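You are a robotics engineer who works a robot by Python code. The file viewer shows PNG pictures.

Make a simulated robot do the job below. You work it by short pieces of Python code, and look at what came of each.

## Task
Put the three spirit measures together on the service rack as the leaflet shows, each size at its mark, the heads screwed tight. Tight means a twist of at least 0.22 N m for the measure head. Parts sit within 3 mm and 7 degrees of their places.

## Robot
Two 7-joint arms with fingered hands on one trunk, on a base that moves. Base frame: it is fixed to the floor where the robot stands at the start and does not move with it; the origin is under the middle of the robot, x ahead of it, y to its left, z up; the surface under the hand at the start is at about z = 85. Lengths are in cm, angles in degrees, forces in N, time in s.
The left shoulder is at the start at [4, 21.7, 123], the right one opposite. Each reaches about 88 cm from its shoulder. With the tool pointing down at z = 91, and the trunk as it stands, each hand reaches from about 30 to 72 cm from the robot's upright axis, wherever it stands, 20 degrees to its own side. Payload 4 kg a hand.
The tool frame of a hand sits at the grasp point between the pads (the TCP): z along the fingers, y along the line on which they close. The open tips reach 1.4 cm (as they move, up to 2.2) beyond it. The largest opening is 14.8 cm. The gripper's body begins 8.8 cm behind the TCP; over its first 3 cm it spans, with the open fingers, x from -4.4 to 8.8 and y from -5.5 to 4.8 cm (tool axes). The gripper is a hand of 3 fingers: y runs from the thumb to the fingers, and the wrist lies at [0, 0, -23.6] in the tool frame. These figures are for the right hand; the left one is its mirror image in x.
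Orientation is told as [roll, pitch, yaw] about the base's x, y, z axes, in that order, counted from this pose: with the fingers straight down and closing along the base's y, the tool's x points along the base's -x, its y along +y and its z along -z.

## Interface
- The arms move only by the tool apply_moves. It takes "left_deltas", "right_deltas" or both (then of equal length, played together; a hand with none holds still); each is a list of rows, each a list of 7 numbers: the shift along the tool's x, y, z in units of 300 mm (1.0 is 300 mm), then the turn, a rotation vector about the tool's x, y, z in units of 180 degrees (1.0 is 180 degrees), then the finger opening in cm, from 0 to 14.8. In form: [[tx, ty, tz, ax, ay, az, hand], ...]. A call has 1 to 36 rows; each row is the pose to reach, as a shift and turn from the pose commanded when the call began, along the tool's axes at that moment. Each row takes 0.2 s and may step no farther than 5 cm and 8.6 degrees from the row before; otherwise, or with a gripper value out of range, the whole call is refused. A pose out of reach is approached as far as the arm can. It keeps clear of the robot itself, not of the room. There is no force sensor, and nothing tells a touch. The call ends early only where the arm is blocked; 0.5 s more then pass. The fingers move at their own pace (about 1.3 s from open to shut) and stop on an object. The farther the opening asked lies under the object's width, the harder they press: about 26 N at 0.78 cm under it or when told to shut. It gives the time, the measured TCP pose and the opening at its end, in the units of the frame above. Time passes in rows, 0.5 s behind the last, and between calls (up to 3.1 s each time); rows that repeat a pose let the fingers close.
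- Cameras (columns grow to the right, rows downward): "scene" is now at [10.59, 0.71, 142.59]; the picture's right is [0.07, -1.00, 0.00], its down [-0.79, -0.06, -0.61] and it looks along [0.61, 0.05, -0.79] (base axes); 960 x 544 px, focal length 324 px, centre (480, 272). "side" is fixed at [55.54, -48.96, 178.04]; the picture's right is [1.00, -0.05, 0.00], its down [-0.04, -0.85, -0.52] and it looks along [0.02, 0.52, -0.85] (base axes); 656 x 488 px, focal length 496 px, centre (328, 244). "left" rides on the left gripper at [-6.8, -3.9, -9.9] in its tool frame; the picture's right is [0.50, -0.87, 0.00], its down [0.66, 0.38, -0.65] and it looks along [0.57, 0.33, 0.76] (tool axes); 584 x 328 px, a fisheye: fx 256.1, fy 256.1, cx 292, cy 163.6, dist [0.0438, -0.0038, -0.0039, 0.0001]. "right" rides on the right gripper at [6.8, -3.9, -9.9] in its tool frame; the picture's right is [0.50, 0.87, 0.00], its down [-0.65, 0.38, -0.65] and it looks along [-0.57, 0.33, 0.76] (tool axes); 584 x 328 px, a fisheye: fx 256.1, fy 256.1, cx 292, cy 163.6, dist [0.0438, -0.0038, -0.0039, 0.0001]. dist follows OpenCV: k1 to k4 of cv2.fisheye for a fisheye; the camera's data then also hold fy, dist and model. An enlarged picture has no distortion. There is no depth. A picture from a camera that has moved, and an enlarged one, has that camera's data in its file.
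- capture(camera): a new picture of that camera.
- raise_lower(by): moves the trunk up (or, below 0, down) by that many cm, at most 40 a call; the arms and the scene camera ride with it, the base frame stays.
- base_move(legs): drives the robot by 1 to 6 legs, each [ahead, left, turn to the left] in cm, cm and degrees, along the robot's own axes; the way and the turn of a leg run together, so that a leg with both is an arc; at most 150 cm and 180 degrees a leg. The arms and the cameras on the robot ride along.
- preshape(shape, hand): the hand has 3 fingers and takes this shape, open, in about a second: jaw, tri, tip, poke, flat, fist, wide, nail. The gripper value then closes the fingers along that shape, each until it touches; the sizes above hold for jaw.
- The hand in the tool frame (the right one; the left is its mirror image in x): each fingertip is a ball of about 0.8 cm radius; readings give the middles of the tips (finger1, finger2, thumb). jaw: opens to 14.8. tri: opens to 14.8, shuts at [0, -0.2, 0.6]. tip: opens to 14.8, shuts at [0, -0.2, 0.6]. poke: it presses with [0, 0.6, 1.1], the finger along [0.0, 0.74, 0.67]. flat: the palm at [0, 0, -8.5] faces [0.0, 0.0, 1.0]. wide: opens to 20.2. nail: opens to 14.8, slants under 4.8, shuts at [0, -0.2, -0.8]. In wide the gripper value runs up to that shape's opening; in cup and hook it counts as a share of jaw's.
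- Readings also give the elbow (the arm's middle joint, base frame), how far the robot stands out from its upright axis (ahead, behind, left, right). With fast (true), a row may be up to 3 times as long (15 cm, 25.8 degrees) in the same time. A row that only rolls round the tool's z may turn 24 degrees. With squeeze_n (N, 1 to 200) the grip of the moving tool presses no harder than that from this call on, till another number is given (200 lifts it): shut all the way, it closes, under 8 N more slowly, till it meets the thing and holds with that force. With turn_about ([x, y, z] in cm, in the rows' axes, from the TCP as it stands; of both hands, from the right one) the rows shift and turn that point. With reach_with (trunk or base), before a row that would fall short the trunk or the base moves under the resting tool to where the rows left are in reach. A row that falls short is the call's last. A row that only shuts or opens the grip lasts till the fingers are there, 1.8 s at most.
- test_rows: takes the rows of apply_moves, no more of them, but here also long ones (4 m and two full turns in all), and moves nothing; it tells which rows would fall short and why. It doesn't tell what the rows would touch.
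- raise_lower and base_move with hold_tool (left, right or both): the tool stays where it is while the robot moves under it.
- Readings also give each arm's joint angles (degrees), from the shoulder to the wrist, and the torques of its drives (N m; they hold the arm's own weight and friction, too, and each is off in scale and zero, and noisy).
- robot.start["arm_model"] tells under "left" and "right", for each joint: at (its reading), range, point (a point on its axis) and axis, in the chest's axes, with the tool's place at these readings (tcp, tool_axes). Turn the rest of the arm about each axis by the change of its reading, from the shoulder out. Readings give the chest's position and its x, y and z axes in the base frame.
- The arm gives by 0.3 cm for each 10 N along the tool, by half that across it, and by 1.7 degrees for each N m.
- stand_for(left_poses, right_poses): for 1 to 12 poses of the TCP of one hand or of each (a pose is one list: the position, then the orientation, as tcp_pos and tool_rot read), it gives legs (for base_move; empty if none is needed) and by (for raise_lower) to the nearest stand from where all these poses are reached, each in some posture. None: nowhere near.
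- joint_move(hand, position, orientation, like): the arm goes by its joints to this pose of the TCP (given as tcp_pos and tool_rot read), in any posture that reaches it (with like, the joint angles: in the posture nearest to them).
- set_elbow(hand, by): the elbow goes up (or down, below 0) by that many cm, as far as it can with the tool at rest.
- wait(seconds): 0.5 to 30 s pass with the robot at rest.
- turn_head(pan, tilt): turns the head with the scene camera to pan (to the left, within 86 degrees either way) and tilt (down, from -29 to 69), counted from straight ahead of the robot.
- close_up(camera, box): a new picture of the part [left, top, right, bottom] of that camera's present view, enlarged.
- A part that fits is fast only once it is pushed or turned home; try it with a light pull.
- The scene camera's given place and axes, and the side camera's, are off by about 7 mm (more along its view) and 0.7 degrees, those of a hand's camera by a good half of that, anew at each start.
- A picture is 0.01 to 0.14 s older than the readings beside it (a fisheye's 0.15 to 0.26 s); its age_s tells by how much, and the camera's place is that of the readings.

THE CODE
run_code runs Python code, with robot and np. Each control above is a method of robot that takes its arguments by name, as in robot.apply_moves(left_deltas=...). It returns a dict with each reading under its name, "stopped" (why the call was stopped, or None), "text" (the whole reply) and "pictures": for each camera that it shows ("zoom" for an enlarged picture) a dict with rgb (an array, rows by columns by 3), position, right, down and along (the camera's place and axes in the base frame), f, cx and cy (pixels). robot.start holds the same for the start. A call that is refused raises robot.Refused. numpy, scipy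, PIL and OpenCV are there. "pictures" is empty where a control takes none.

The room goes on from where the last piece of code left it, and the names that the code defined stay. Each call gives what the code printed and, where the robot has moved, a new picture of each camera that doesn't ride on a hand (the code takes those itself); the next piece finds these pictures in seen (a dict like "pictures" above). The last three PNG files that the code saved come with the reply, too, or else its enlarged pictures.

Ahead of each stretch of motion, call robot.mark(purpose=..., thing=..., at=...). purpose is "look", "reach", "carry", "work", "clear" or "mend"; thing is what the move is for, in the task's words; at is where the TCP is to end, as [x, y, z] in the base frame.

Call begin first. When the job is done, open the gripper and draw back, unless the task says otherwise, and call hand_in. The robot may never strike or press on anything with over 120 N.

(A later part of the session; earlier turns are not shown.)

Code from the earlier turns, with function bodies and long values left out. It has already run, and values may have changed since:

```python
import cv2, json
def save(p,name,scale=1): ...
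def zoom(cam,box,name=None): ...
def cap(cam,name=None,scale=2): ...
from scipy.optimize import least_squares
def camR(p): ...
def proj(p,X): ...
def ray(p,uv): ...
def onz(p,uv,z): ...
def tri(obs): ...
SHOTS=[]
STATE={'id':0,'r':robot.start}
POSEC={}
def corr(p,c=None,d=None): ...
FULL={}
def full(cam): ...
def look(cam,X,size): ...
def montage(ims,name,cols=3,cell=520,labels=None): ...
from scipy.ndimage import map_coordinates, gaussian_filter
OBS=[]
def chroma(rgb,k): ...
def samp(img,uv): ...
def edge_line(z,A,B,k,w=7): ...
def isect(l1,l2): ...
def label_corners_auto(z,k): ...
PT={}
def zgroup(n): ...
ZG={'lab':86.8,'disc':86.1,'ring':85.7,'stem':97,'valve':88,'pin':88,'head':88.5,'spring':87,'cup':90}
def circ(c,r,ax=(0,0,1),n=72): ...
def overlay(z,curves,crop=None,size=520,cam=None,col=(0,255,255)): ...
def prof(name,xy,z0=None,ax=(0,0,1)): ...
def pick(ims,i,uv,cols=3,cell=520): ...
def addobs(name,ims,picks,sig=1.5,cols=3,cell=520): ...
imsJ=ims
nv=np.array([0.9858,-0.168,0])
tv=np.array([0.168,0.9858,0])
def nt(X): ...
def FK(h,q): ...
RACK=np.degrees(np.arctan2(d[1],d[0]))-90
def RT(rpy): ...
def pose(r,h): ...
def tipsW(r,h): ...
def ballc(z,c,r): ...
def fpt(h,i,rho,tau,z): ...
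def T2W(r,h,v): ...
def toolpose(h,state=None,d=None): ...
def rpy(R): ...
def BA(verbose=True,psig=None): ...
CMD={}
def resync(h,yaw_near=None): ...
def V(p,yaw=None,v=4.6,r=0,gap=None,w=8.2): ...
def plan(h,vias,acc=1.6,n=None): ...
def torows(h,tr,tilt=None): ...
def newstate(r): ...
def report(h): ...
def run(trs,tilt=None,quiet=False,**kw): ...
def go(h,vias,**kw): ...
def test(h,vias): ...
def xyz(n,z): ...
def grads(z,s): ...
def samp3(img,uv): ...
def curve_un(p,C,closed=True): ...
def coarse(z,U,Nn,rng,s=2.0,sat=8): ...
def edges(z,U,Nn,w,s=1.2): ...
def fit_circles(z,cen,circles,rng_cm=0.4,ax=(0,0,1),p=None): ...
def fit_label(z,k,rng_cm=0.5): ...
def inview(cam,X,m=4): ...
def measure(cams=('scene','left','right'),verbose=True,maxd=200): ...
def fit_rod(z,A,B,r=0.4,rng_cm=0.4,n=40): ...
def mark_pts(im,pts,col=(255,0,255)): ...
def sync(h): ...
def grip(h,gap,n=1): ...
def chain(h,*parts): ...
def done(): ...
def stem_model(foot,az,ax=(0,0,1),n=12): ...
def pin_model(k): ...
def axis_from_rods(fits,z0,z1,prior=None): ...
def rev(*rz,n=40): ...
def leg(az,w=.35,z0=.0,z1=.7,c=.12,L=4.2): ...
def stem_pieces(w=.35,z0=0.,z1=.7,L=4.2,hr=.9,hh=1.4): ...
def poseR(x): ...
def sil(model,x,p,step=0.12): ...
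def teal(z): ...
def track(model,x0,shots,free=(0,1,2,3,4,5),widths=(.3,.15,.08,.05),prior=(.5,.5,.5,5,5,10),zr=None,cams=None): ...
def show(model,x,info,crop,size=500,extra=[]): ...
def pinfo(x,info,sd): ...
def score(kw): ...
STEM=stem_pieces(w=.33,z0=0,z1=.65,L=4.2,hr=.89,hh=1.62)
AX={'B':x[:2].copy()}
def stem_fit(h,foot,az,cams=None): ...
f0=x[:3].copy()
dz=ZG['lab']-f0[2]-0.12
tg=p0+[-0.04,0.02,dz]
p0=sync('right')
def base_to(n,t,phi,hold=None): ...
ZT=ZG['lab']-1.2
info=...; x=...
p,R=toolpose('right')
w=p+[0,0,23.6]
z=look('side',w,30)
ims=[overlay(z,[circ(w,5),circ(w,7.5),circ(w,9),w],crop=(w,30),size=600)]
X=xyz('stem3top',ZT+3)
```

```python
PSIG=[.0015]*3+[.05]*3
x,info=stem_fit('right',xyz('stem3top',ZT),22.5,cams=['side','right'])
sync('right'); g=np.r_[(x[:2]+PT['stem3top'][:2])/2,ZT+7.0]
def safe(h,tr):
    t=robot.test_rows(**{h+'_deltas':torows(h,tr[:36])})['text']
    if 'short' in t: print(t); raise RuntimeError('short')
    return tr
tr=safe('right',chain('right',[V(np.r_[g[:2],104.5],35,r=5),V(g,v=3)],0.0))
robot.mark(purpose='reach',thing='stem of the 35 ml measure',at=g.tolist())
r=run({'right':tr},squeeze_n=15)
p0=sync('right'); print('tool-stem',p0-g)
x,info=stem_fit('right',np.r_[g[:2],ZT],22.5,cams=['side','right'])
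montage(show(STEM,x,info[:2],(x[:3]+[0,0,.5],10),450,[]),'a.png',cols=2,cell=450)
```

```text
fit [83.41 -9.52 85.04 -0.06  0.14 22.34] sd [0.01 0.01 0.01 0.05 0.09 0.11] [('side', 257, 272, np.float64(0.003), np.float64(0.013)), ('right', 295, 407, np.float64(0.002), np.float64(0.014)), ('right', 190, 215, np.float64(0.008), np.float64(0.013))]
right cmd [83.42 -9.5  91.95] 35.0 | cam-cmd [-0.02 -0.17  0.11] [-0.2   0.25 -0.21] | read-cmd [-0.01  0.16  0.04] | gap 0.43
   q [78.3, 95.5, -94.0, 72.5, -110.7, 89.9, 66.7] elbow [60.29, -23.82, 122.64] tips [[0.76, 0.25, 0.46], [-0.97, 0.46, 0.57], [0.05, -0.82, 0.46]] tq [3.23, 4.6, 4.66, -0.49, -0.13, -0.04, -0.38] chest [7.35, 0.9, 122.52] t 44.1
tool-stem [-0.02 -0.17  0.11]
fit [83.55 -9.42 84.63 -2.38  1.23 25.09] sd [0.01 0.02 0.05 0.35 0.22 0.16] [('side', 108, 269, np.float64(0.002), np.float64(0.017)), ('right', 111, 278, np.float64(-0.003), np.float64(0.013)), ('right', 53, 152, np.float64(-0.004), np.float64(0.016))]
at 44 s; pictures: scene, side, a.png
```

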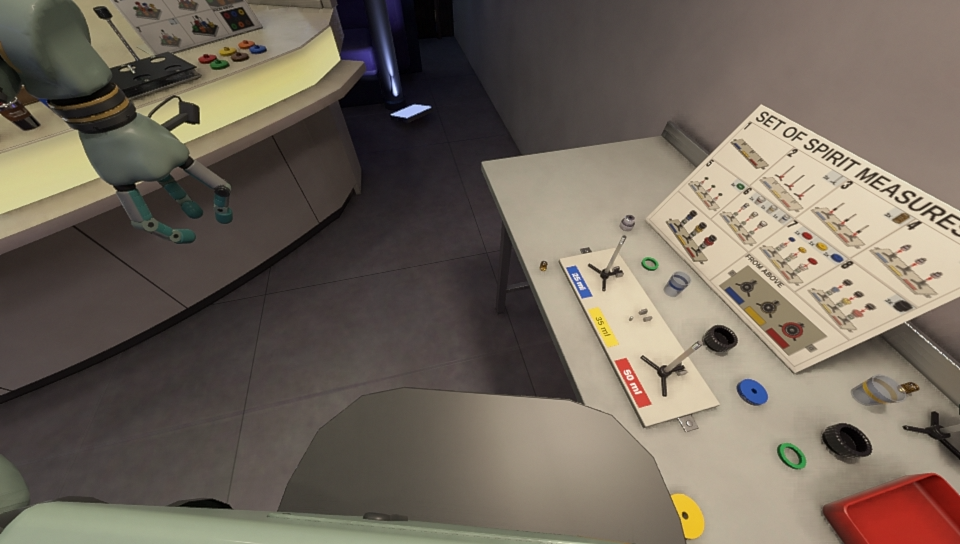

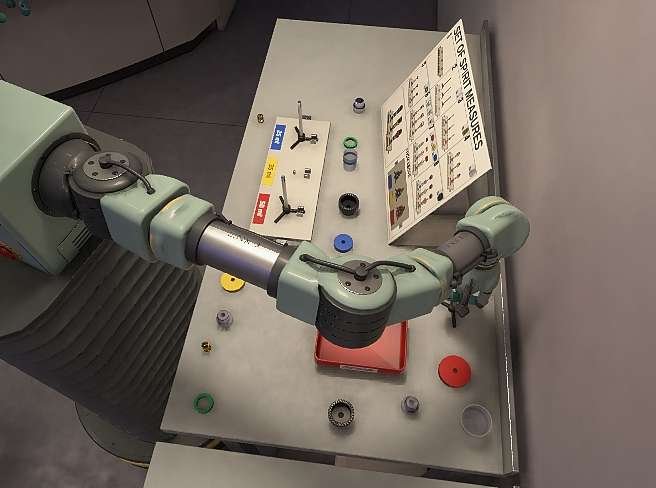

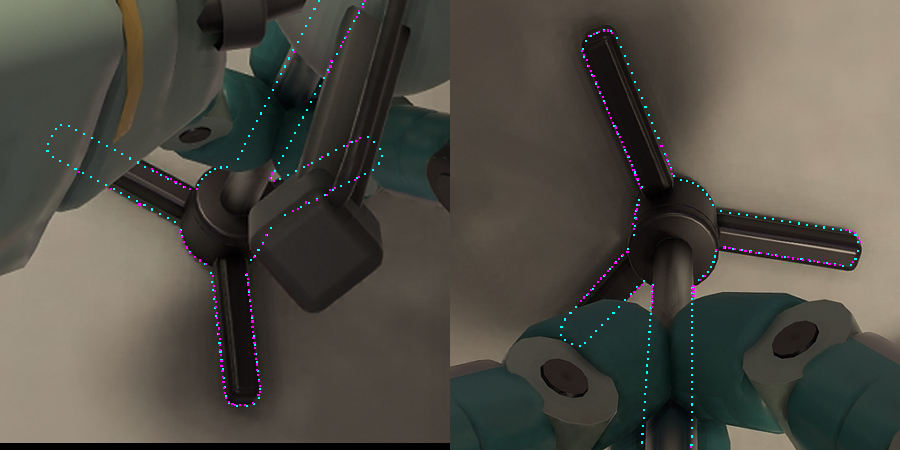

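```python
p0=sync('right'); HG=p0[2]-ZT-0.1; y0=CMD['right']['yaw']; dy=(RACK-24.3)%120; print(dy)
tgt=PT['pinY']+[0,0,0.7+HG]
vv=[V(p0+[0,0,8],r=5,v=3),V([66,1,100],y0+dy*.45,r=8),V([59,21,99],y0+dy*.85,r=5),V(tgt+[0,0,3],y0+dy,r=3),V(tgt,v=1.5)]
tr=safe('right',plan('right',vv))
robot.mark(purpose='carry',thing='stem of the 35 ml measure',at=tgt.tolist())
r=run({'right':tr})
new=measure(('scene','right')); e=BA(False); ZT=ZG['lab']-1.2
p,R=toolpose('right'); x,info=stem_fit('right',p-[0,0,HG],RACK); print('off',PT['pinY']-x[:3])
montage(show(STEM,x,info[:3],(x[:3]+[0,0,.5],9),480,pin_model('Y')),'a.png',cell=480)
```

```text
85.82719656661953
right cmd [52.03 26.5  94.96] 120.8 | cam-cmd [-0.14  0.2  -0.17] [-0.08  0.17 -0.12] | read-cmd [-0.28  0.26 -0.14] | gap 0.43
   q [82.4, 54.6, -87.7, 115.2, -130.1, 107.2, 57.5] elbow [63.71, 1.18, 119.61] tips [[0.59, 0.38, 0.59], [-1.04, 0.55, 0.57], [0.03, -0.72, 0.44]] tq [14.04, 1.13, 4.82, 0.11, -0.16, 0.05, -0.36] chest [7.3, 1.18, 122.6] t 48.9
scene labB:4 labY:4 labR:4 discY discB ringM valveL
right labR:4 discY ringL valveL
fit [ 51.75  26.95  88.03   0.43  -0.49 -11.41] sd [0.01 0.01 0.01 0.07 0.12 0.13] [('scene', 163, 276, np.float64(0.002), np.float64(0.014)), ('side', 42, 228, np.float64(0.0), np.float64(0.017)), ('right', 161, 275, np.float64(0.001), np.float64(0.016)), ('scene', 19, 125, np.float64(0.005), np.float64(0.009)), ('right', 44, 168, np.float64(0.01), np.float64(0.016))]
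off [ 0.31 -0.47 -0.77]
at 49 s; pictures: scene, side, a.png
```

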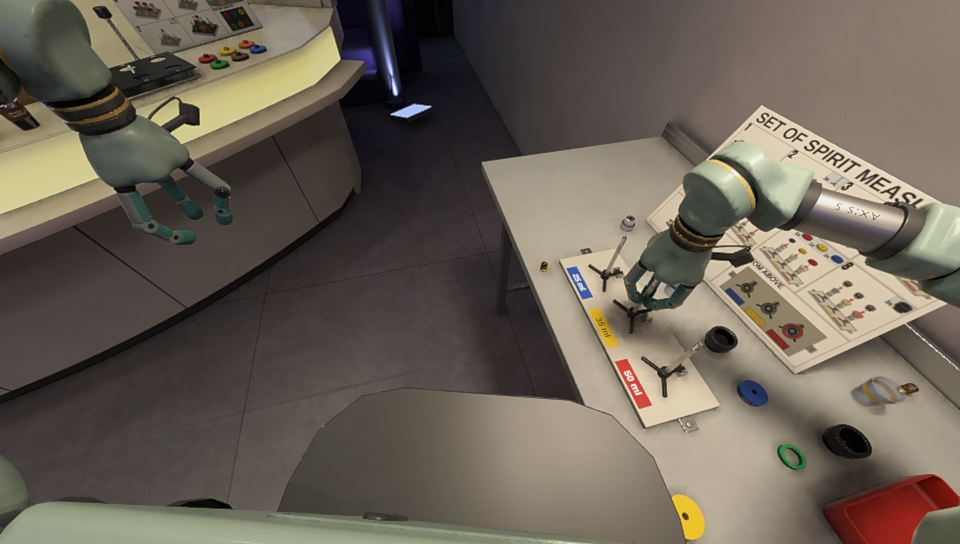

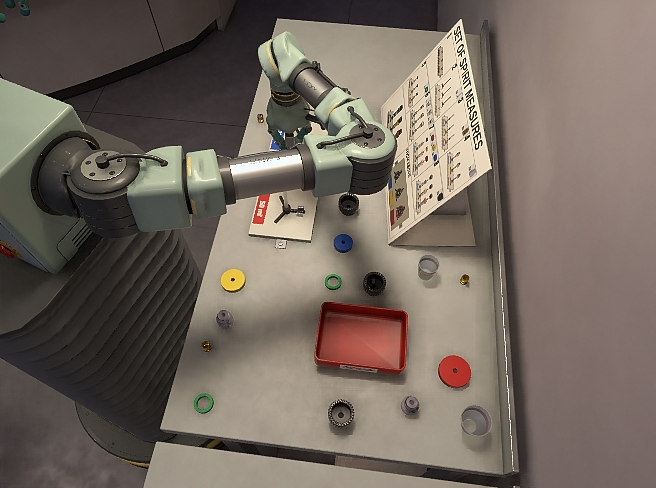

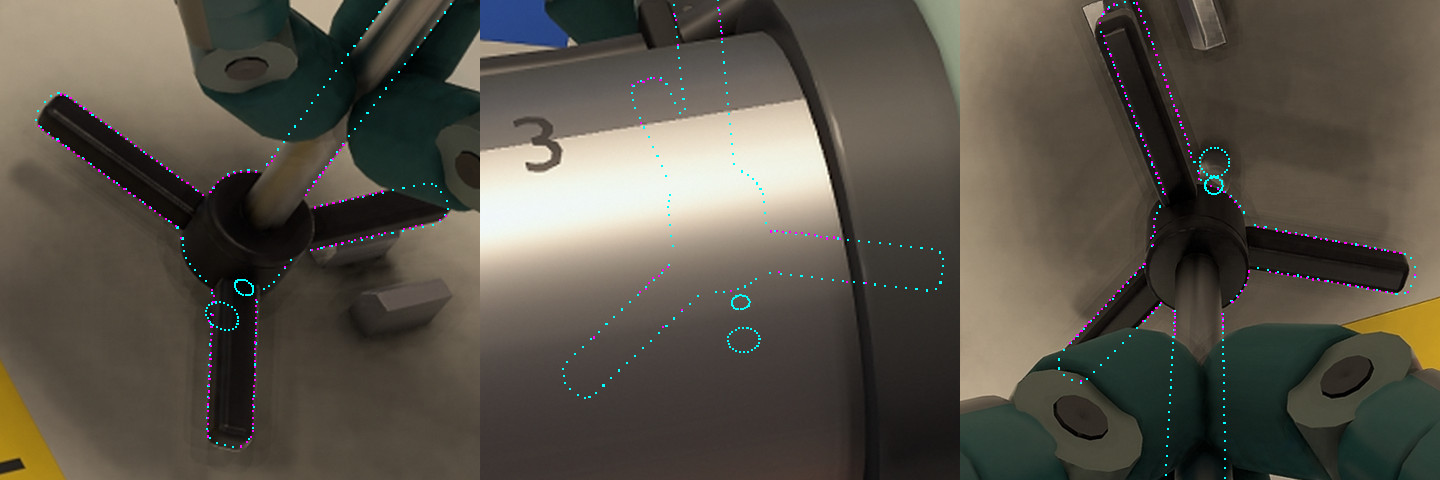

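```python
x,info=stem_fit('right',x[:3],x[5],cams=['scene','right']); d=PT['pinY']+[0,0,0.25]-x[:3]; print('off',d)
p0=sync('right'); f0=x[:3].copy(); d[:2]*=0.88
robot.mark(purpose='carry',thing='stem of the 35 ml measure',at=(p0+d).tolist())
r=go('right',[V(p0+d,CMD['right']['yaw']+RACK-x[5],v=0.5)])
new=measure(('right',)); e=BA(False); ZT=ZG['lab']-1.2
p,R=toolpose('right'); print('moved',p-p0); x,info=stem_fit('right',f0+p-p0,RACK,cams=['scene','right']); print('off',PT['pinY']-x[:3])
montage(show(STEM,x,info[:2],(x[:3]+[0,0,.5],9),480,pin_model('Y')),'a.png',cols=2,cell=480)
```

```text
fit [ 51.74  26.94  88.05   0.56  -0.85 -11.34] sd [0.01 0.01 0.01 0.07 0.13 0.12] [('scene', 174, 280, np.float64(0.002), np.float64(0.014)), ('right', 147, 279, np.float64(0.004), np.float64(0.016)), ('scene', 18, 119, np.float64(0.006), np.float64(0.009)), ('right', 51, 158, np.float64(-0.003), np.float64(0.017))]
off [ 0.32 -0.46 -0.54]
right cmd [52.02 26.43 94.32] 122.3 | cam-cmd [ 0.08 -0.27  0.14] [-0.05  0.31 -0.03] | read-cmd [ 0.18 -0.16 -0.07] | gap 0.45
   q [82.1, 55.4, -88.1, 115.3, -130.1, 106.5, 55.8] elbow [63.96, 1.09, 119.76] tips [[0.59, 0.38, 0.59], [-0.97, 0.62, 0.54], [0.03, -0.72, 0.44]] tq [12.86, 2.17, 4.72, 0.64, -0.17, -0.05, -0.3] chest [7.31, 1.17, 122.6] t 49.7
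right labR:4 discY ringL valveL
moved [ 0.39 -0.43 -0.37]
fit [52.05 26.62 87.58  1.2  -0.04 -8.7 ] sd [0.01 0.01 0.01 0.08 0.14 0.15] [('scene', 143, 280, np.float64(0.0), np.float64(0.013)), ('right', 138, 276, np.float64(0.002), np.float64(0.016)), ('scene', 21, 119, np.float64(0.004), np.float64(0.01)), ('right', 45, 156, np.float64(-0.001), np.float64(0.016))]
off [ 0.01 -0.17 -0.3 ]
at 50 s; pictures: scene, side, a.png
```

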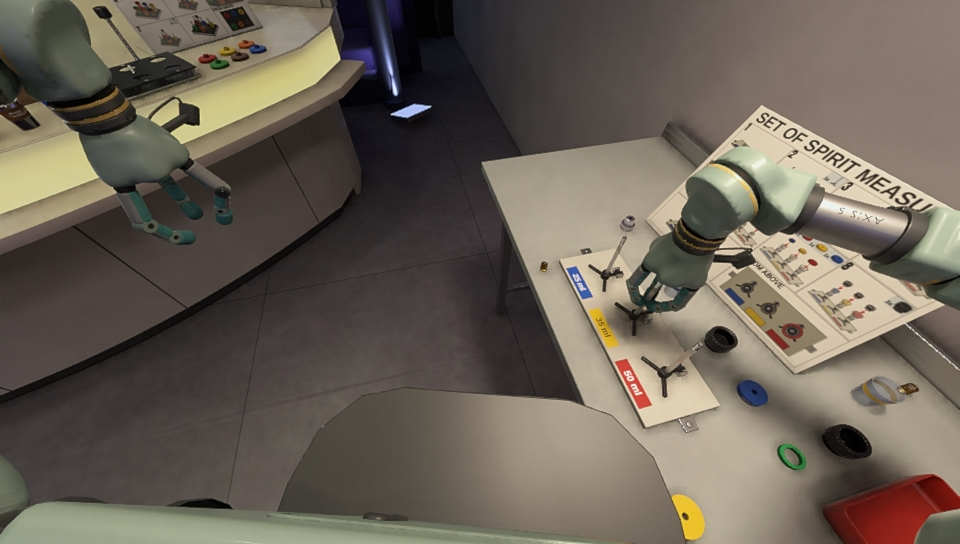

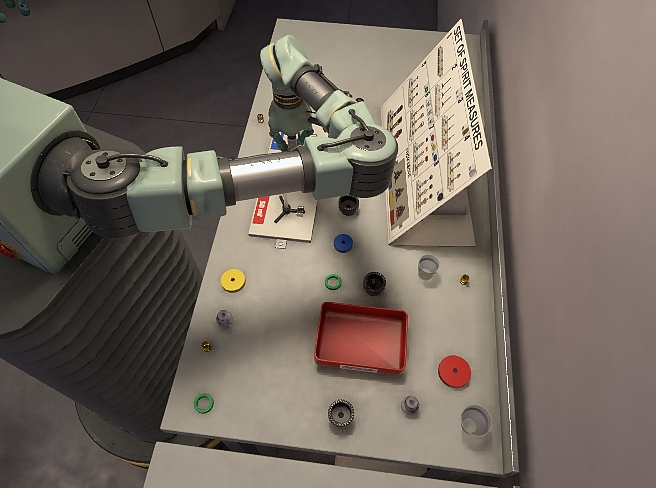

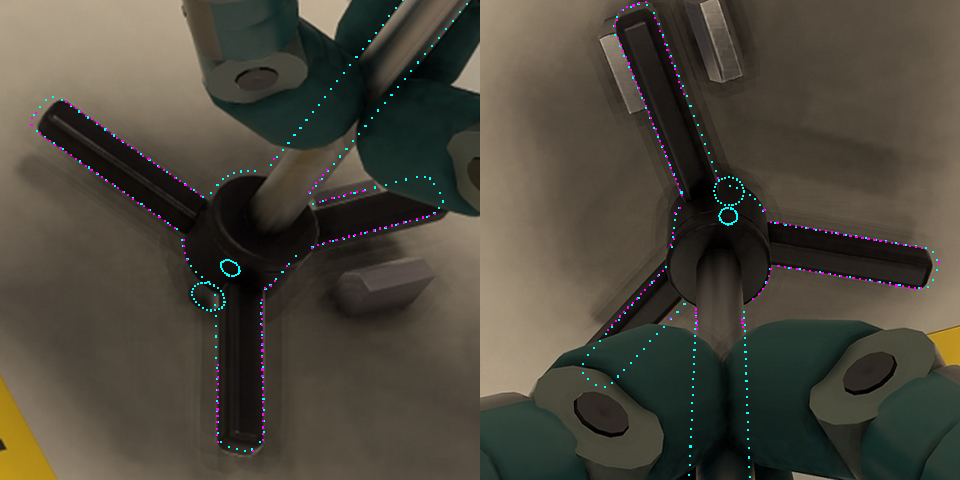

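```python
new=measure(('scene',)); e=BA(False)
for o,ee in zip(OBS,e):
    if o[1]['cam']=='right' and o[1]['state']>=STATE['id']-1: print(o[1]['state'],o[0],ee,round(o[3],1),round(o[1]['f']),np.linalg.norm(PT[o[0]]-o[1]['position']).round(1))
for k in sorted(POSEC):
    if k[0]=='right': print(k,np.degrees(POSEC[k][:3]),POSEC[k][3:])
X=xyz('pinY',ZG['lab']); u=np.array([np.cos(np.radians(RACK)),np.sin(np.radians(RACK)),0])
ims=[overlay(look('right',X+u*1.8+[0,0,.5],7),pin_model('Y'),crop=(X+u*1.8+[0,0,.5],6),size=700),overlay(look('scene',X+u*1.3+[0,0,1],8),pin_model('Y'),crop=(X+u*1.3+[0,0,1],7),size=700)]
for i in range(2): ims[i]=ims[i].point(lambda v:int(255*(v/255)**0.6))
montage(ims,'a.png',cols=2,cell=700)
```

```text
scene labB:4 labY:4 labR:4 discY discB ringM valveL
13 labR00 [ 0.17 -0.09] 0.6 839 26.7
13 labR01 [0.14 0.04] 0.6 839 23.8
13 labR11 [-0.01  0.31] 0.6 839 22.4
13 labR10 [-0.24  0.1 ] 0.6 839 25.5
13 discY [-0.01 -0.05] 0.7 294 36.4
13 ringL [-0.1  0.2] 0.9 830 24.4
13 valveL [0.07 0.02] 0.7 322 32.0
14 labR00 [-0.1   0.15] 0.6 867 26.6
14 labR01 [-0.54 -0.33] 0.6 867 23.8
14 labR11 [-0.39  0.17] 0.6 867 22.3
14 labR10 [-0.1   0.61] 0.6 867 25.3
14 discY [0.87 0.24] 0.7 286 36.2
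14 ringL [ 0.85 -0.77] 0.8 799 24.3
14 valveL [-0.65  0.11] 0.7 324 32.0
('right', 0) [0.04 0.01 0.02] [-0.04  0.08  0.  ]
('right', 1) [0.07 0.11 0.01] [-0.01  0.01 -0.07]
('right', 7) [ 0.12 -0.1  -0.05] [ 0.07 -0.09  0.13]
('right', 8) [ 0.06 -0.04 -0.02] [-0.13 -0.03  0.13]
('right', 11) [-0.08  0.12 -0.12] [0.03 0.   0.1 ]
('right', 13) [-0.17  0.02 -0.02] [-0.    0.14  0.06]
('right', 14) [-0.09 -0.33  0.32] [-0.16  0.07  0.04]
at 50 s; pictures: a.png
```

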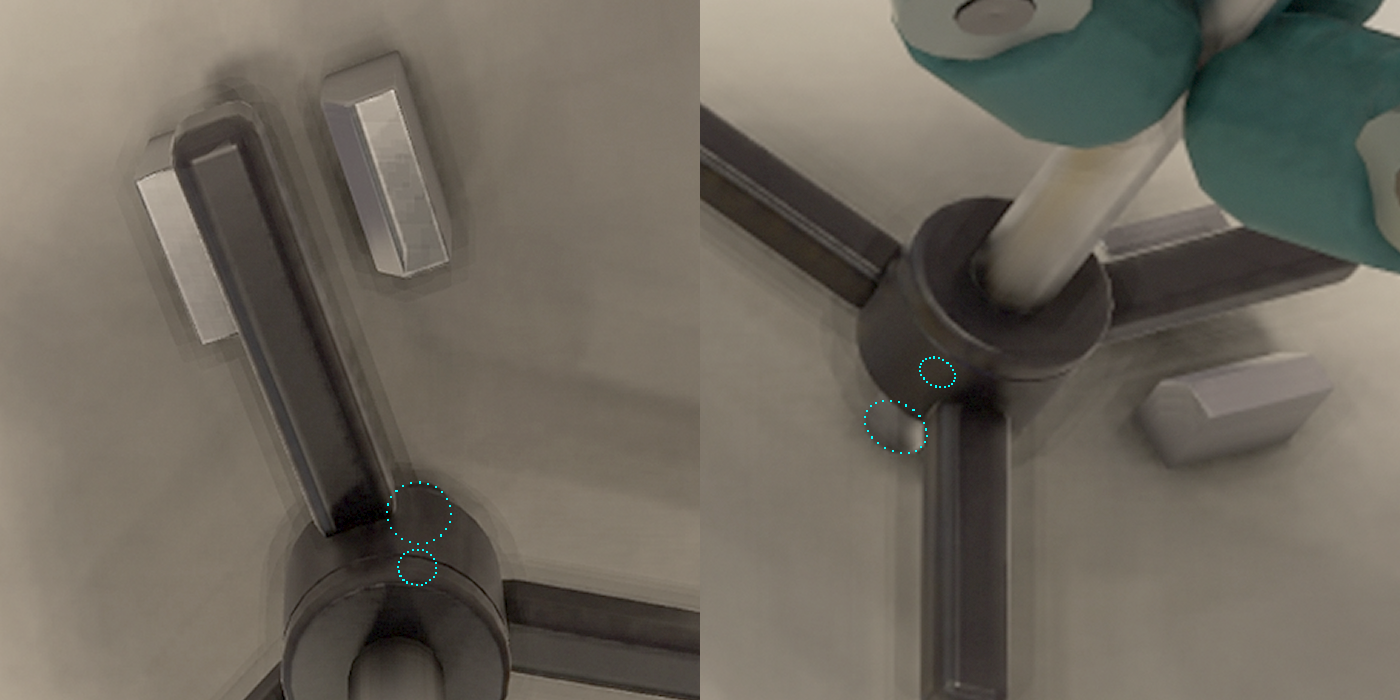

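```python
PSIG=[.0025]*3+[.09]*3
e=BA(False); ZT=ZG['lab']-1.2
d=PT['labB11']+PT['labB01']-PT['labR10']-PT['labR00']; RACK=np.degrees(np.arctan2(d[1],d[0]))-90
RU=np.array([np.cos(np.radians(RACK)),np.sin(np.radians(RACK)),0]); RW=np.array([-RU[1],RU[0],0]); RO=np.r_[(PT['pinB']+PT['pinY']+PT['pinR'])[:2]/3,ZG['lab']]
def toR(X): d=np.asarray(X)-RO; return np.array([d@RU,d@RW,d[2]])
def fromR(v): v=np.asarray(v,float); return RO+v[...,:1]*RU+v[...,1:2]*RW+v[...,2:]*np.array([0,0,1.])
print(RACK,RO,ZG); print({k:toR(PT[k]).round(2).tolist() for k in PT if k[:3] in('pin','lab')})
def tr2(a,b,L=None):
    L=imsJ if L is None else L
    o=[pick(L,*a),pick(L,*b)]; X,e=tri([(corr(z),u) for z,u in o]); return toR(X).round(2),np.round(e,2)
for a,b in [((243,37),(1025,178)),((198,135),(895,166)),((232,139),(890,192)),((275,42),(1021,203)),((401,69),(1000,315)),((434,74),(995,343)),((391,171),(865,332)),((358,167),(870,303)),((257,166),(888,236)),((270,206),(890,274)),((403,233),(868,396))]:
    print(tr2((0,a),(1,b)))
z=zoom('scene',[520,220,740,440]); z['cam']='scene'; z['state']=STATE['id']
sc=corr(FULL['scene',0]); sd=corr(FULL['side',0])
for u in [(289,111),(1453,346),(1297,779),(4,484)]:
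    print(toR(onz(sc,np.array([375+(u[0]-768)/1.6/ (960/ (185.3)) ,277.5+(u[1]-435)/1.6/(960/185.3)]),ZG['lab'])))
done()
```

```text
-10.087905577270874 [52.03 26.47 86.15] {'lab': np.float64(86.1506693453074), 'disc': np.float64(86.03306123181855), 'ring': np.float64(85.6979995210734), 'stem': np.float64(97.3095772674759), 'valve': np.float64(88.15133185570602), 'pin': np.float64(87.25974684946172), 'head': np.float64(88.0654852535863), 'spring': np.float64(86.88920711481705), 'cup': np.float64(89.69656474796166)}
{'labB00': [-7.12, 6.8, 0.0], 'labB01': [-7.11, 15.22, 0.0], 'labB10': [-4.61, 6.8, 0.0], 'labB11': [-4.61, 15.22, 0.0], 'labR00': [-7.12, -15.22, 0.0], 'labR01': [-7.12, -6.8, 0.0], 'labR10': [-4.61, -15.22, 0.0], 'labR11': [-4.61, -6.8, 0.0], 'labY00': [-7.12, -4.21, 0.0], 'labY01': [-7.12, 4.21, 0.0], 'labY10': [-4.6, -4.21, 0.0], 'labY11': [-4.61, 4.21, 0.0], 'pinB': [0.0, 11.0, 1.11], 'pinR': [-0.0, -11.0, 1.11], 'pinY': [0.0, 0.0, 1.11]}
(array([ 3.79, -9.92,  1.07]), array([0.01, 0.01]))
(array([ 2.4 , -9.93,  1.08]), array([0., 0.]))
(array([  2.41, -10.32,   1.13]), array([0.01, 0.01]))
(array([  3.79, -10.27,   1.1 ]), array([0.02, 0.02]))
(array([  3.79, -11.71,   1.08]), array([0.01, 0.01]))
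(array([  3.79, -12.08,   1.11]), array([0.01, 0.01]))
(array([  2.43, -12.1 ,   1.12]), array([0., 0.]))
(array([  2.42, -11.73,   1.09]), array([0.01, 0.01]))
(array([  2.41, -10.55,   0.7 ]), array([0.02, 0.02]))
(array([  2.4 , -10.6 ,   0.03]), array([0.01, 0.01]))
(array([  2.42, -12.12,   0.  ]), array([0.03, 0.03]))
[ 6.1  17.27  0.  ]
[  6.16 -17.51   0.  ]
[ -7.34 -17.69   0.  ]
[-7.42 17.26  0.  ]
at 50 s; pictures: z.png
```

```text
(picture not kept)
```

```python
WK={'B':11.,'Y':0.,'R':-11.}
def rect(u0,u1,w0,w1,z): 
    C=[(u0,w0,z),(u0,w1,z),(u1,w1,z),(u1,w0,z)]; return [(fromR(C[i]),fromR(C[(i+1)%4])) for i in range(4)]
def rack_lines():
    L=[]
    for k,w in WK.items():
        L+=[(*l,.12) for l in rect(2.4,3.8,w+.72,w+1.1,1.1)+rect(2.4,3.8,w-1.1,w-.72,1.1)]
        L+=[(*l,.3) for l in rect(-7.12,-4.61,w-4.21,w+4.21,0)]
    return L
def line_samples(L):
    X=[];D=[]
    for A,B,st in L:
        n=max(2,int(np.linalg.norm(B-A)/st))
        for t in (np.arange(n)+.5)/n: X.append(A+(B-A)*t); D.append((B-A)/np.linalg.norm(B-A))
    return np.array(X),np.array(D)
LX,LD=line_samples(rack_lines())
def reg(cam,k,extra=[],verbose=True):
    """fit this state's pose noise of a camera on the rack's edges near mark k"""
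    key=(cam,STATE['id']); shots=list(extra)
    targets=[(fromR([3.1,w,.5]),6) for w in WK.values()]+[(fromR([-5.9,w,0]),11) for w in WK.values()]
    for X,sz in targets:
        if inview(cam,X,2) and (cam in('scene','side') or np.linalg.norm(X-full(cam)['position'])<36):
            z=look(cam,X,sz)
            if z is not None: z['roi']=(X,sz/2); shots.append(z)
    d=POSEC.get(key,np.zeros(6)).copy(); sg=np.array(PSIG if cam in('left','right') else [.0005]*3+[.03]*3)
    for w in (.35,.2,.1,.06,.05):
        data=[]
        for z in shots:
            p=corr(z,d=d); m=np.linalg.norm(LX-z['roi'][0],axis=1)<z['roi'][1]; X,D=LX[m],LD[m]
            U=proj(p,X); T=proj(p,X+.05*D)-U; T/=np.linalg.norm(T,axis=1)[:,None]; Nn=np.c_[-T[:,1],T[:,0]]; sc=p['f']/((X-p['position'])@camR(p)[2]); H,W=z['rgb'].shape[:2]
            ok=(U[:,0]>4)&(U[:,0]<W-4)&(U[:,1]>4)&(U[:,1]<H-4)
            if ok.sum()<5: continue
            X,U,Nn,sc=X[ok],U[ok],Nn[ok],sc[ok]; pxcm=np.median(sc)
            if w>.3 and z['roi'][1]<4: continue
            off,b,ok=edges(z,U,Nn,max(2,w*pxcm),s=max(1,.012*pxcm,.12*w*pxcm)); ok&=b>3
            E=U+Nn*off[:,None]; Ei=np.clip(E.astype(int),0,[W-1,H-1]); ok&=teal(z)[Ei[:,1],Ei[:,0]]==0
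            data.append((z,X[ok],Nn[ok],E[ok],sc[ok],len(X)))
        if not data: continue
        def res(y,pr=True):
            e=np.concatenate([((proj(corr(z,d=y),X)-E)*Nn).sum(1)/sc for z,X,Nn,E,sc,_ in data]); return np.r_[e,0.04*y/sg] if pr else e
        f=max(.012,w/4)
        def rr(y):
            e=res(y); e[:-6]=np.sign(e[:-6])*f*np.sqrt(np.log1p((e[:-6]/f)**2)); return e
        d=least_squares(rr,d,x_scale=sg).x
    e=res(d,False); i=0; txt=[]
    for z,X,Nn,E,sc,n in data:
        inl=np.abs(e[i:i+len(X)])<.03; i+=len(X); txt.append('%d/%d'%(inl.sum(),n))
    POSEC[key]=d
    if verbose: print('reg',cam,np.degrees(d[:3]),d[3:],txt)
    return shots
sh=reg('right','Y'); reg('scene','Y')
x,info=stem_fit('right',x[:3],RACK,cams=['scene','right']); print('off',PT['pinY']-x[:3])
montage(show(STEM,x,info[:2],(x[:3]+[0,0,.5],9),520,pin_model('Y')+[LX]),'a.png',cols=2,cell=520)
```

```text
reg right [-0.1  -0.32  0.29] [-0.17  0.09  0.09] ['43/56', '30/56', '39/56', '2/72', '11/72', '70/72']
reg scene [-0.    0.03  0.01] [ 0.02  0.   -0.  ] ['50/56', '39/56', '27/56', '72/72', '72/72', '72/72']
fit [52.03 26.61 87.62  1.25  0.29 -8.67] sd [0.01 0.01 0.01 0.08 0.12 0.13] [('scene', 135, 281, np.float64(-0.002), np.float64(0.012)), ('right', 143, 276, np.float64(-0.002), np.float64(0.014)), ('scene', 22, 120, np.float64(0.007), np.float64(0.011)), ('right', 57, 153, np.float64(0.001), np.float64(0.018))]
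off [ 0.01 -0.14 -0.36]
at 50 s; pictures: a.png
```

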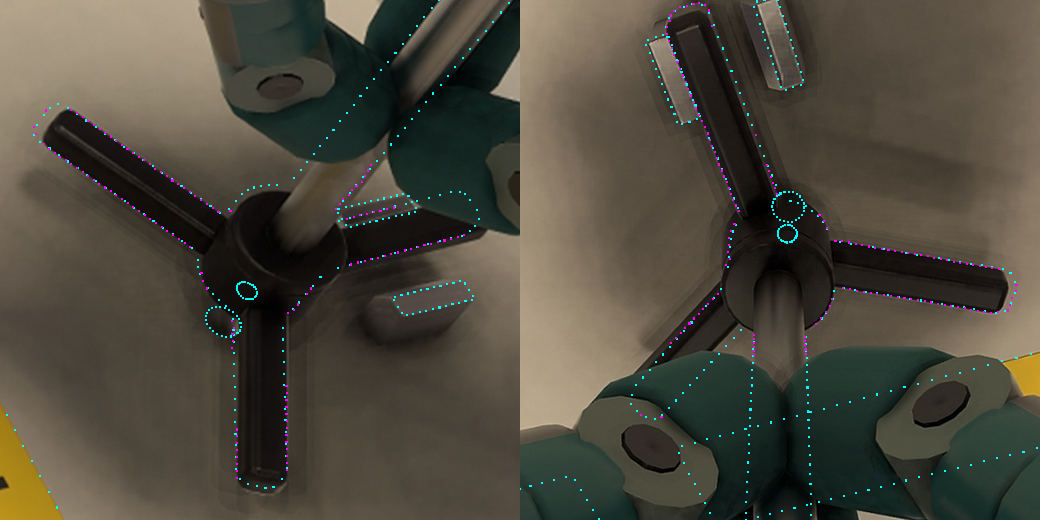

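```python
def loglum(z):
    if 'll' not in z: z['ll']=40*np.log(z['rgb'].astype(np.float32).mean(2)+12)
    return z['ll']
def edges_pol(z,U,Nn,w,s,pol):
    key=round(s,1); c=z.setdefault('gc',{})
    if key not in c:
        if len(c)>2: c.clear()
        L=loglum(z); c[key]=np.dstack([gaussian_filter(L,key,order=(0,1)),gaussian_filter(L,key,order=(1,0)),L*0]).astype(np.float32)
    t=np.arange(-w,w+.01,.25); Q=U[:,None]+t[None,:,None]*Nn[:,None]; G=samp3(c[key],Q)
    m=np.maximum(0,(G[...,0]*Nn[:,None,0]+G[...,1]*Nn[:,None,1])*pol[:,None])
    i=(m*np.exp(-0.5*(t/(1.5*w))**2)).argmax(1); ok=(i>0)&(i<len(t)-1); i=np.clip(i,1,len(t)-2); k=np.arange(len(U))
    a,b,c_=m[k,i-1],m[k,i],m[k,i+1]; off=t[i]+0.25*np.clip(0.5*(a-c_)/(a-2*b+c_-1e-9),-1,1)
    return off,b*s,ok&(b*s>2.5)
def track(model,x0,shots,free=(0,1,2,3,4,5),widths=(.3,.15,.08,.05),prior=(.5,.5,.5,3,3,10),zr=None,cams=None):
    x=np.array(x0,float); x0=x.copy(); free=list(free); prior=np.array(prior,float); cams=[corr(z) for z in shots] if cams is None else cams
    for w in widths:
      for rep in range(2):
        data=[]
        for z,p in zip(shots,cams):
            Q,Nn=sil(model,x,p); X=Q@poseR(x).T+x[:3]; U=proj(p,X); sc=p['f']/((X-p['position'])@camR(p)[2]); H,W=z['rgb'].shape[:2]
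            ok=(U[:,0]>4)&(U[:,0]<W-4)&(U[:,1]>4)&(U[:,1]<H-4)
            if zr is not None: ok&=(Q[:,2]>=zr[0])&(Q[:,2]<=zr[1])
            Q,Nn,U,sc=Q[ok],Nn[ok],U[ok],sc[ok]
            if len(Q)<5: continue
            pxcm=np.median(sc); s=max(1,.012*pxcm,.1*w*pxcm); off,b,ok=edges(z,U,Nn,max(2,w*pxcm),s=s)
            if 'pol' in model:
                pol=model['pol'](Q); o2,b2,ok2=edges_pol(z,U,Nn,max(2,w*pxcm),s,pol); off=np.where(pol!=0,o2,off); ok=np.where(pol!=0,ok2,ok)
            E=U+Nn*off[:,None]; Ei=np.clip(E.astype(int),0,[W-1,H-1])
            if model.get('teal',True): ok&=teal(z)[Ei[:,1],Ei[:,0]]==0
            data.append((p,Q[ok],Nn[ok],E[ok],sc[ok],z,len(Q)))
        f=max(.015,w/3)
        def res(y,pr=True):
            xx=x.copy(); xx[free]=y; R=poseR(xx)
            e=np.concatenate([((proj(p,Q@R.T+xx[:3])-E)*Nn).sum(1)/sc for p,Q,Nn,E,sc,_,_ in data])
            return np.r_[np.sign(e)*f*np.sqrt(np.log1p((e/f)**2)),(0.04*(xx-x0)/prior)[free]] if pr else e
        s_=least_squares(res,x[free],x_scale=prior[free]); x[free]=s_.x
    e=res(x[free],False); k=0; info=[]
    for p,Q,Nn,E,sc,z,n in data:
        ee=e[k:k+len(Q)]; k+=len(Q); inl=np.abs(ee)<.035; info.append(dict(z=z,pts=E[inl],n=int(inl.sum()),of=n,bias=float(ee[inl].mean()) if inl.any() else 0,rms=float(ee[inl].std()) if inl.any() else 0))
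    sd=np.sqrt(np.diag(np.linalg.inv(s_.jac.T@s_.jac)))*0.05
    return x,info,sd
def pinfo(x,info,sd): print('fit',x,'sd',sd.round(2),' '.join('%s %d/%d'%(f['z']['cam'],f['n'],f['of']) for f in info))
STEM['pol']=lambda Q:(Q[:,2]<1.63).astype(float)
sh=[f['z'] for f in info]
for x0 in ([52.03,26.5,87.5,0,0,RACK],[52.03,26.61,87.62,0,0,RACK],[52.1,26.45,87.4,0,0,RACK]):
    x,info,sd=track(STEM,x0,sh); pinfo(x,info,sd)
print('off',PT['pinY']-x[:3])
montage(show(STEM,x,info[:2],(x[:3]+[0,0,.5],9),520,pin_model('Y')),'a.png',cols=2,cell=520)
```

```text
fit [52.03 26.6  87.62  1.24  0.31 -8.64] sd [0.01 0.01 0.01 0.06 0.1  0.11] scene 122/281 right 113/276 scene 21/120 right 54/153
fit [52.03 26.6  87.62  1.22  0.32 -8.63] sd [0.01 0.01 0.01 0.06 0.1  0.11] scene 124/281 right 113/277 scene 21/120 right 51/153
fit [52.03 26.6  87.63  1.2   0.35 -8.61] sd [0.01 0.01 0.01 0.06 0.1  0.11] scene 123/280 right 113/277 scene 20/120 right 48/152
off [ 0.01 -0.13 -0.37]
at 50 s; pictures: a.png
```

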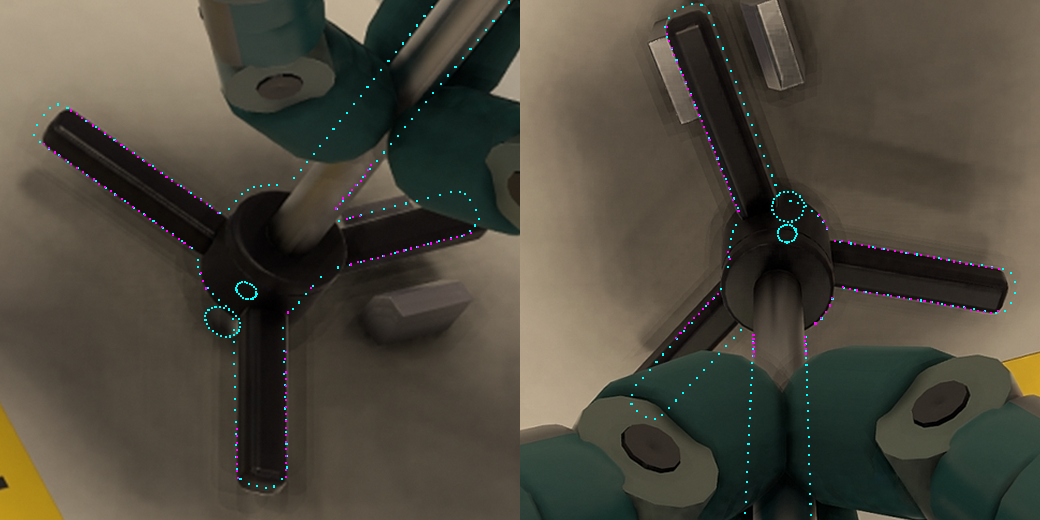

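```python
print('move clock',STATE['r']['clock'])
r=robot.capture(camera='right'); print({k:v for k,v in r.items() if k not in('pictures','text')}); print(r['text'][:500])
pn=r['pictures']['right']; po=FULL['right',STATE['id']]; print(pn['position'],po['position'],pn['age_s'],po['age_s'],np.abs(pn['rgb'].astype(int)-po['rgb']).mean())
for z in SHOTS[-60:]:
    if z['cam']=='right' and z['state']==STATE['id']: print(z['id'],z['position'],z['age_s'],end='; ')
g1=cv2.cvtColor(po['rgb'],cv2.COLOR_RGB2GRAY).astype(np.float32); g2=cv2.cvtColor(pn['rgb'],cv2.COLOR_RGB2GRAY).astype(np.float32)
print(cv2.phaseCorrelate(g1[:100,150:450],g2[:100,150:450]))
done()
```

```text
move clock 49.7
{'stopped': None, 'taken': ''}
taken
[ 59.02  22.54 104.4 ] [ 59.02  22.54 104.4 ] 0.234 0.234 12.115150629246019
312 [ 59.02  22.54 104.4 ] 0.234; 313 [ 59.02  22.54 104.4 ] 0.234; 314 [ 59.02  22.54 104.4 ] 0.234; 315 [ 59.02  22.54 104.4 ] 0.234; 316 [ 59.02  22.54 104.4 ] 0.234; 317 [ 59.02  22.54 104.4 ] 0.234; 319 [ 59.02  22.54 104.4 ] 0.234; 321 [ 59.02  22.54 104.4 ] 0.234; 330 [ 59.02  22.54 104.4 ] 0.234; 332 [ 59.02  22.54 104.4 ] 0.234; 333 [ 59.02  22.54 104.4 ] 0.234; 334 [ 59.02  22.54 104.4 ] 0.234; 335 [ 59.02  22.54 104.4 ] 0.234; 336 [ 59.02  22.54 104.4 ] 0.234; 337 [ 59.02  22.54 104.4 ] 0.234; 345 [ 59.02  22.54 104.4 ] 0.234; 347 [ 59.02  22.54 104.4 ] 0.234; ((0.001097802938602399, 0.0004101137858185666), 1.0001481899261475)
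at 50 s; pictures: z.png
```

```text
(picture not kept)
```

```python
def rest(s=0.5):
    r=robot.wait(seconds=s); newstate(r); return r
rest(); report('right')
reg('right','Y'); reg('scene','Y')
x,info=stem_fit('right',np.array([52.03,26.55,87.55]),RACK,cams=['scene','right']); print('off',PT['pinY']-x[:3], toolpose('right')[0])
montage(show(STEM,x,info[:2],(x[:3]+[0,0,.5],9),480,pin_model('Y')),'a.png',cols=2,cell=480)
```

```text
right cmd [52.02 26.43 94.32] 122.3 | cam-cmd [ 0.07 -0.28  0.13] [-0.05  0.33 -0.04] | read-cmd [ 0.17 -0.16 -0.08] | gap 0.46
   q [82.1, 55.4, -88.2, 115.3, -130.1, 106.5, 55.8] elbow [63.96, 1.09, 119.76] tips [[0.59, 0.38, 0.59], [-0.97, 0.62, 0.54], [0.03, -0.72, 0.44]] tq [13.82, 1.49, 4.71, 0.39, -0.16, 0.02, -0.26] chest [7.3, 1.19, 122.6] t 50.2
reg right [ 0.04 -0.08  0.03] [-0.11 -0.09  0.09] ['44/56', '29/56', '44/56', '1/72', '10/72', '70/72']
reg scene [-0.    0.02  0.  ] [ 0.02  0.   -0.  ] ['46/56', '45/56', '28/56', '72/72', '72/72', '72/72']
fit [52.17 26.52 87.44  0.96 -0.97 -9.51] sd [0.01 0.01 0.01 0.06 0.1  0.11] scene 170/283 right 102/281 scene 21/119 right 43/144
off [-0.14 -0.05 -0.18] [52.17 26.26 94.31]
at 50 s; pictures: scene, side, a.png
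```

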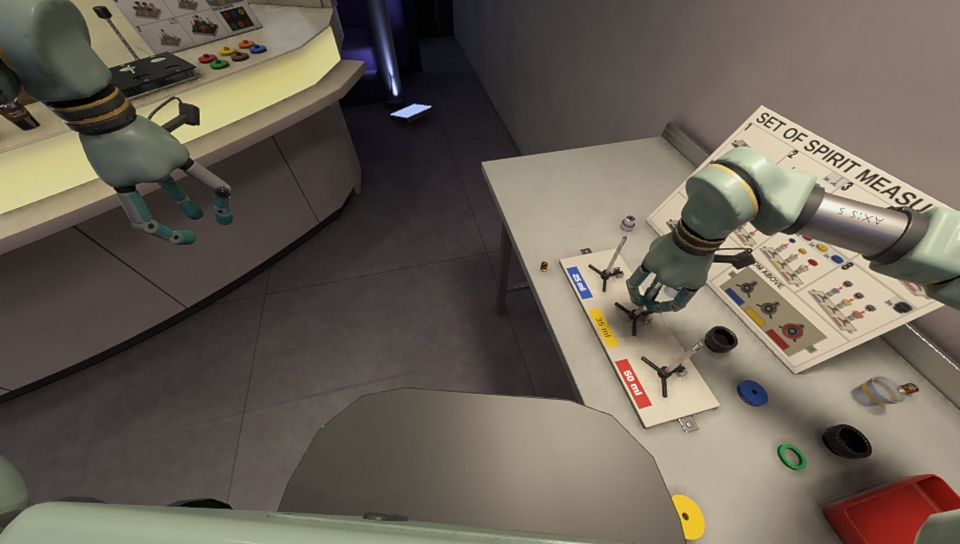

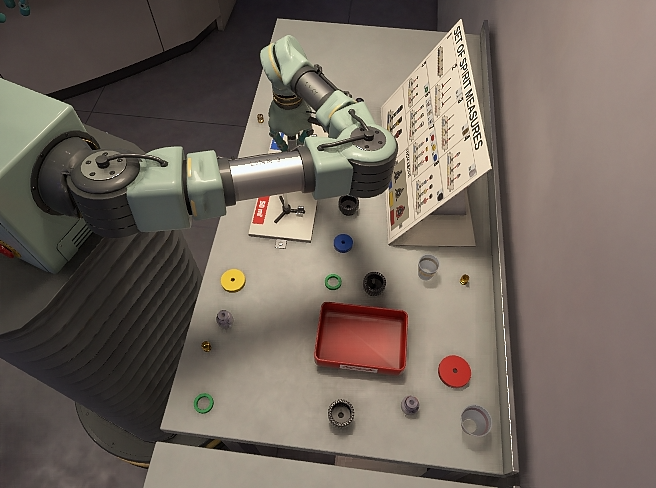

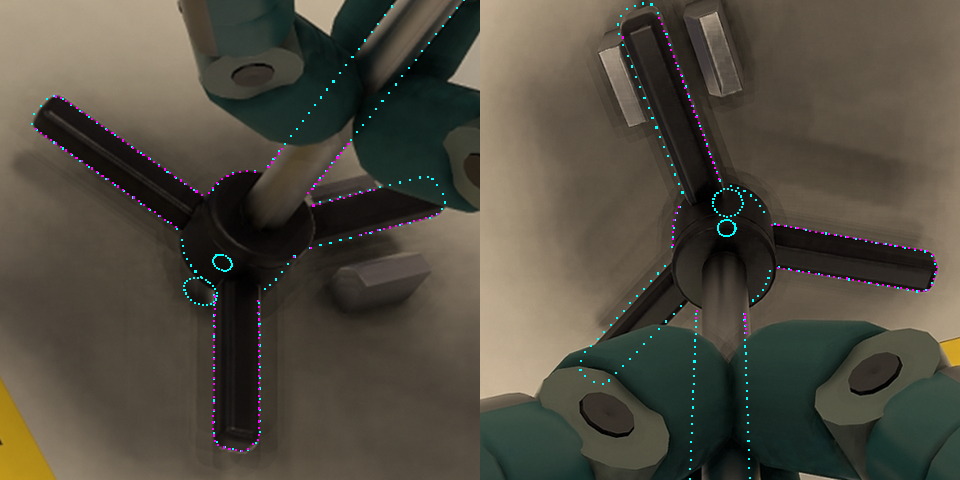

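```python
def hold(tr,n=1): return np.r_[tr,np.repeat(tr[-1:],n,0)]
p0=sync('right'); f0=x[:3].copy(); dz=ZG['lab']-f0[2]-0.15
tg=p0+[-0.07,-0.02,dz]
robot.mark(purpose='carry',thing='stem of the 35 ml measure',at=tg.tolist())
r=run({'right':hold(plan('right',[V(p0+[-0.07,-0.02,-0.15],v=0.4,r=0.1),V(tg,v=0.45)]))})
reg('right','Y'); p,R=toolpose('right'); print('moved',p-p0)
x,info=stem_fit('right',f0+(p-p0),RACK,cams=['scene','right']); print('off',xyz('pinY',ZG['lab'])-x[:3])
montage(show(STEM,x,info[:2],(x[:3]+[0,0,.5],9),450,[]),'a.png',cols=2,cell=450)
```

```text
right cmd [52.1  26.24 92.88] 122.3 | cam-cmd [ 0.09 -0.04  0.27] [-0.01  0.29 -0.08] | read-cmd [0.04 0.   0.22] | gap 0.46
   q [80.3, 55.2, -88.4, 114.9, -131.0, 105.0, 56.3] elbow [64.08, 1.03, 118.81] tips [[0.66, 0.45, 0.49], [-0.97, 0.62, 0.54], [0.0, -0.7, 0.54]] tq [12.26, 2.44, 3.49, 0.58, 0.18, 0.18, -0.26] chest [7.29, 1.18, 122.6] t 51.8
reg right [ 0.08 -0.08  0.  ] [-0.05 -0.04  0.13] ['43/56', '37/56', '44/56', '6/72', '11/72', '70/72']
moved [ 0.02  0.02 -1.31]
fit [52.01 26.46 86.08 -0.09  0.1  -9.5 ] sd [0.01 0.01 0.01 0.05 0.1  0.1 ] scene 175/283 right 115/277 scene 20/120 right 44/157
off [0.03 0.01 0.07]
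at 52 s; pictures: scene, side, a.png
```

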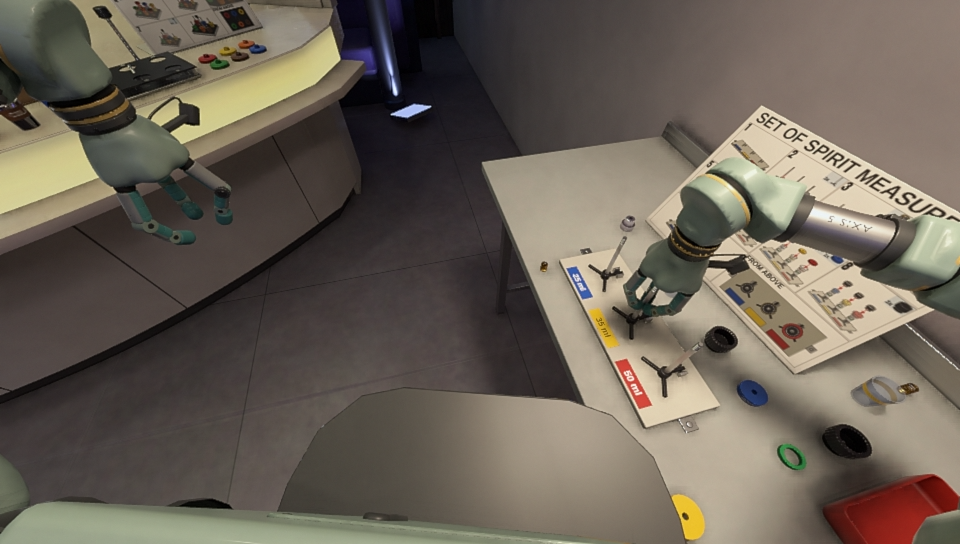

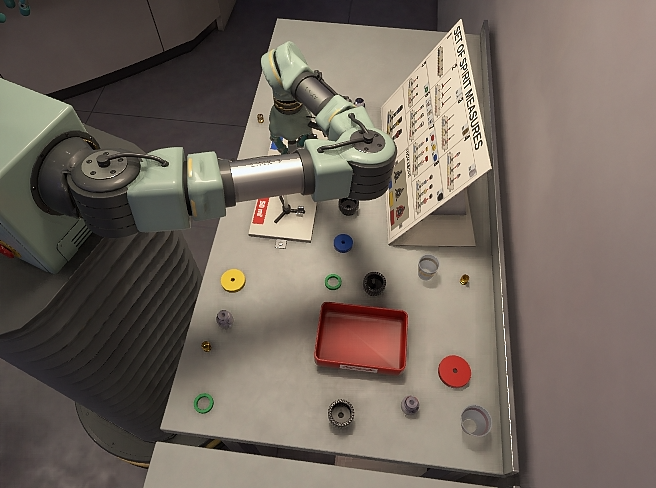

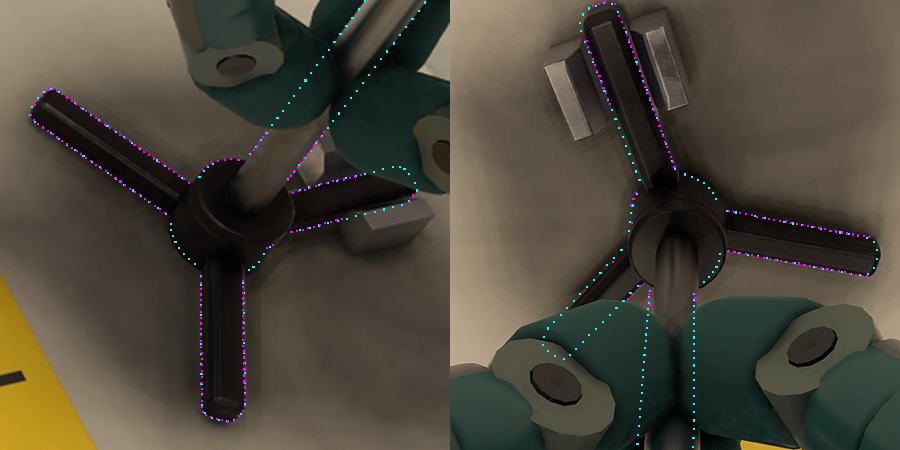

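```python
AX['Y']=x[:2].copy()
MOD={'spring':dict(p=[rev((.7,0),(.76,.08),(.76,1.92),(.7,2.0))],c=[],h=2.0),
'valve':dict(p=[rev((1.54,0),(1.6,.06),(1.6,1.6)),rev((1.13,1.6),(1.13,3.04),(.99,3.2))],c=[(.46,3.2)],h=3.2),
'ring':dict(p=[rev((1.7,0),(1.75,.05),(1.75,.65),(1.7,.7))],c=[(1.23,.7)],h=.7)}
def part_fit(kind,base,cams,free=(0,1,2,3,4),size=None,prior=(.4,.4,.3,3,3,1),widths=(.3,.15,.08,.05),tilt=(0,0)):
    m=MOD[kind]; size=size or 2*np.hypot(*np.concatenate(m['p'])[:,:2].T).max()+m['h']*.7+1.5
    sh=[look(c,base+[0,0,m['h']/2],size) for c in cams if inview(c,base+[0,0,m['h']/2])]
    x,info,sd=track(m,[*base,*tilt,0],sh,free=free,prior=prior,widths=widths); pinfo(x,info,sd); return x,info
print(PT['springB'],ZT)
p0=sync('right'); g=xyz('springB',ZT+2.2)
robot.mark(purpose='clear',thing='stem of the 35 ml measure',at=[*p0[:2],103])
tr=chain('right',3.4,[V(np.r_[p0[:2],103.5],r=3.5,v=3.5),V([66,4,103.5],80,r=8),V(np.r_[g[:2]+[-1,-1.5],98],35,r=4),V(np.r_[g[:2],92],r=2,v=3),V(g+[0,0,1.8],v=2)])
safe('right',tr)
k=int(np.argmax(tr[:,2]>102.5))+1
robot.mark(purpose='reach',thing='spring',at=g.tolist())
r=run({'right':hold(tr)})
new=measure(('right',)); e=BA(False); ZT=ZG['lab']-1.2
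p,R=toolpose('right'); x,info=part_fit('spring',xyz('springB',ZT),['right','side'],free=(0,1)); print('spring-tool',x[:3]-p)
ims=show(MOD['spring'],x,info,(x[:3]+[0,0,1],5),400); montage(ims+[full('right')],'a.png',cols=3,cell=500)
```

```text
[87.05 -3.45 86.89] 84.9506693453074
right cmd [87.05 -3.45 88.95] 35.0 | cam-cmd [-0.07  0.12  0.08] [-0.18  0.18  0.17] | read-cmd [ 0.07  0.2  -0.03] | gap 3.34
   q [77.3, 82.2, -97.4, 56.7, -105.4, 86.0, 64.8] elbow [63.26, -16.1, 120.71] tips [[2.06, 1.25, 0.54], [-2.14, 1.22, 0.57], [0.01, -2.47, 0.69]] tq [7.23, 5.34, 3.22, -1.1, -0.18, 0.06, -0.25] chest [7.41, 1.04, 122.72] t 58.1
right discB
fit [86.89 -3.34 84.97  0.    0.    0.  ] sd [0.01 0.01] right 50/58 side 34/56
spring-tool [-0.13  0.04 -3.96]
at 58 s; pictures: scene, side, a.png
```

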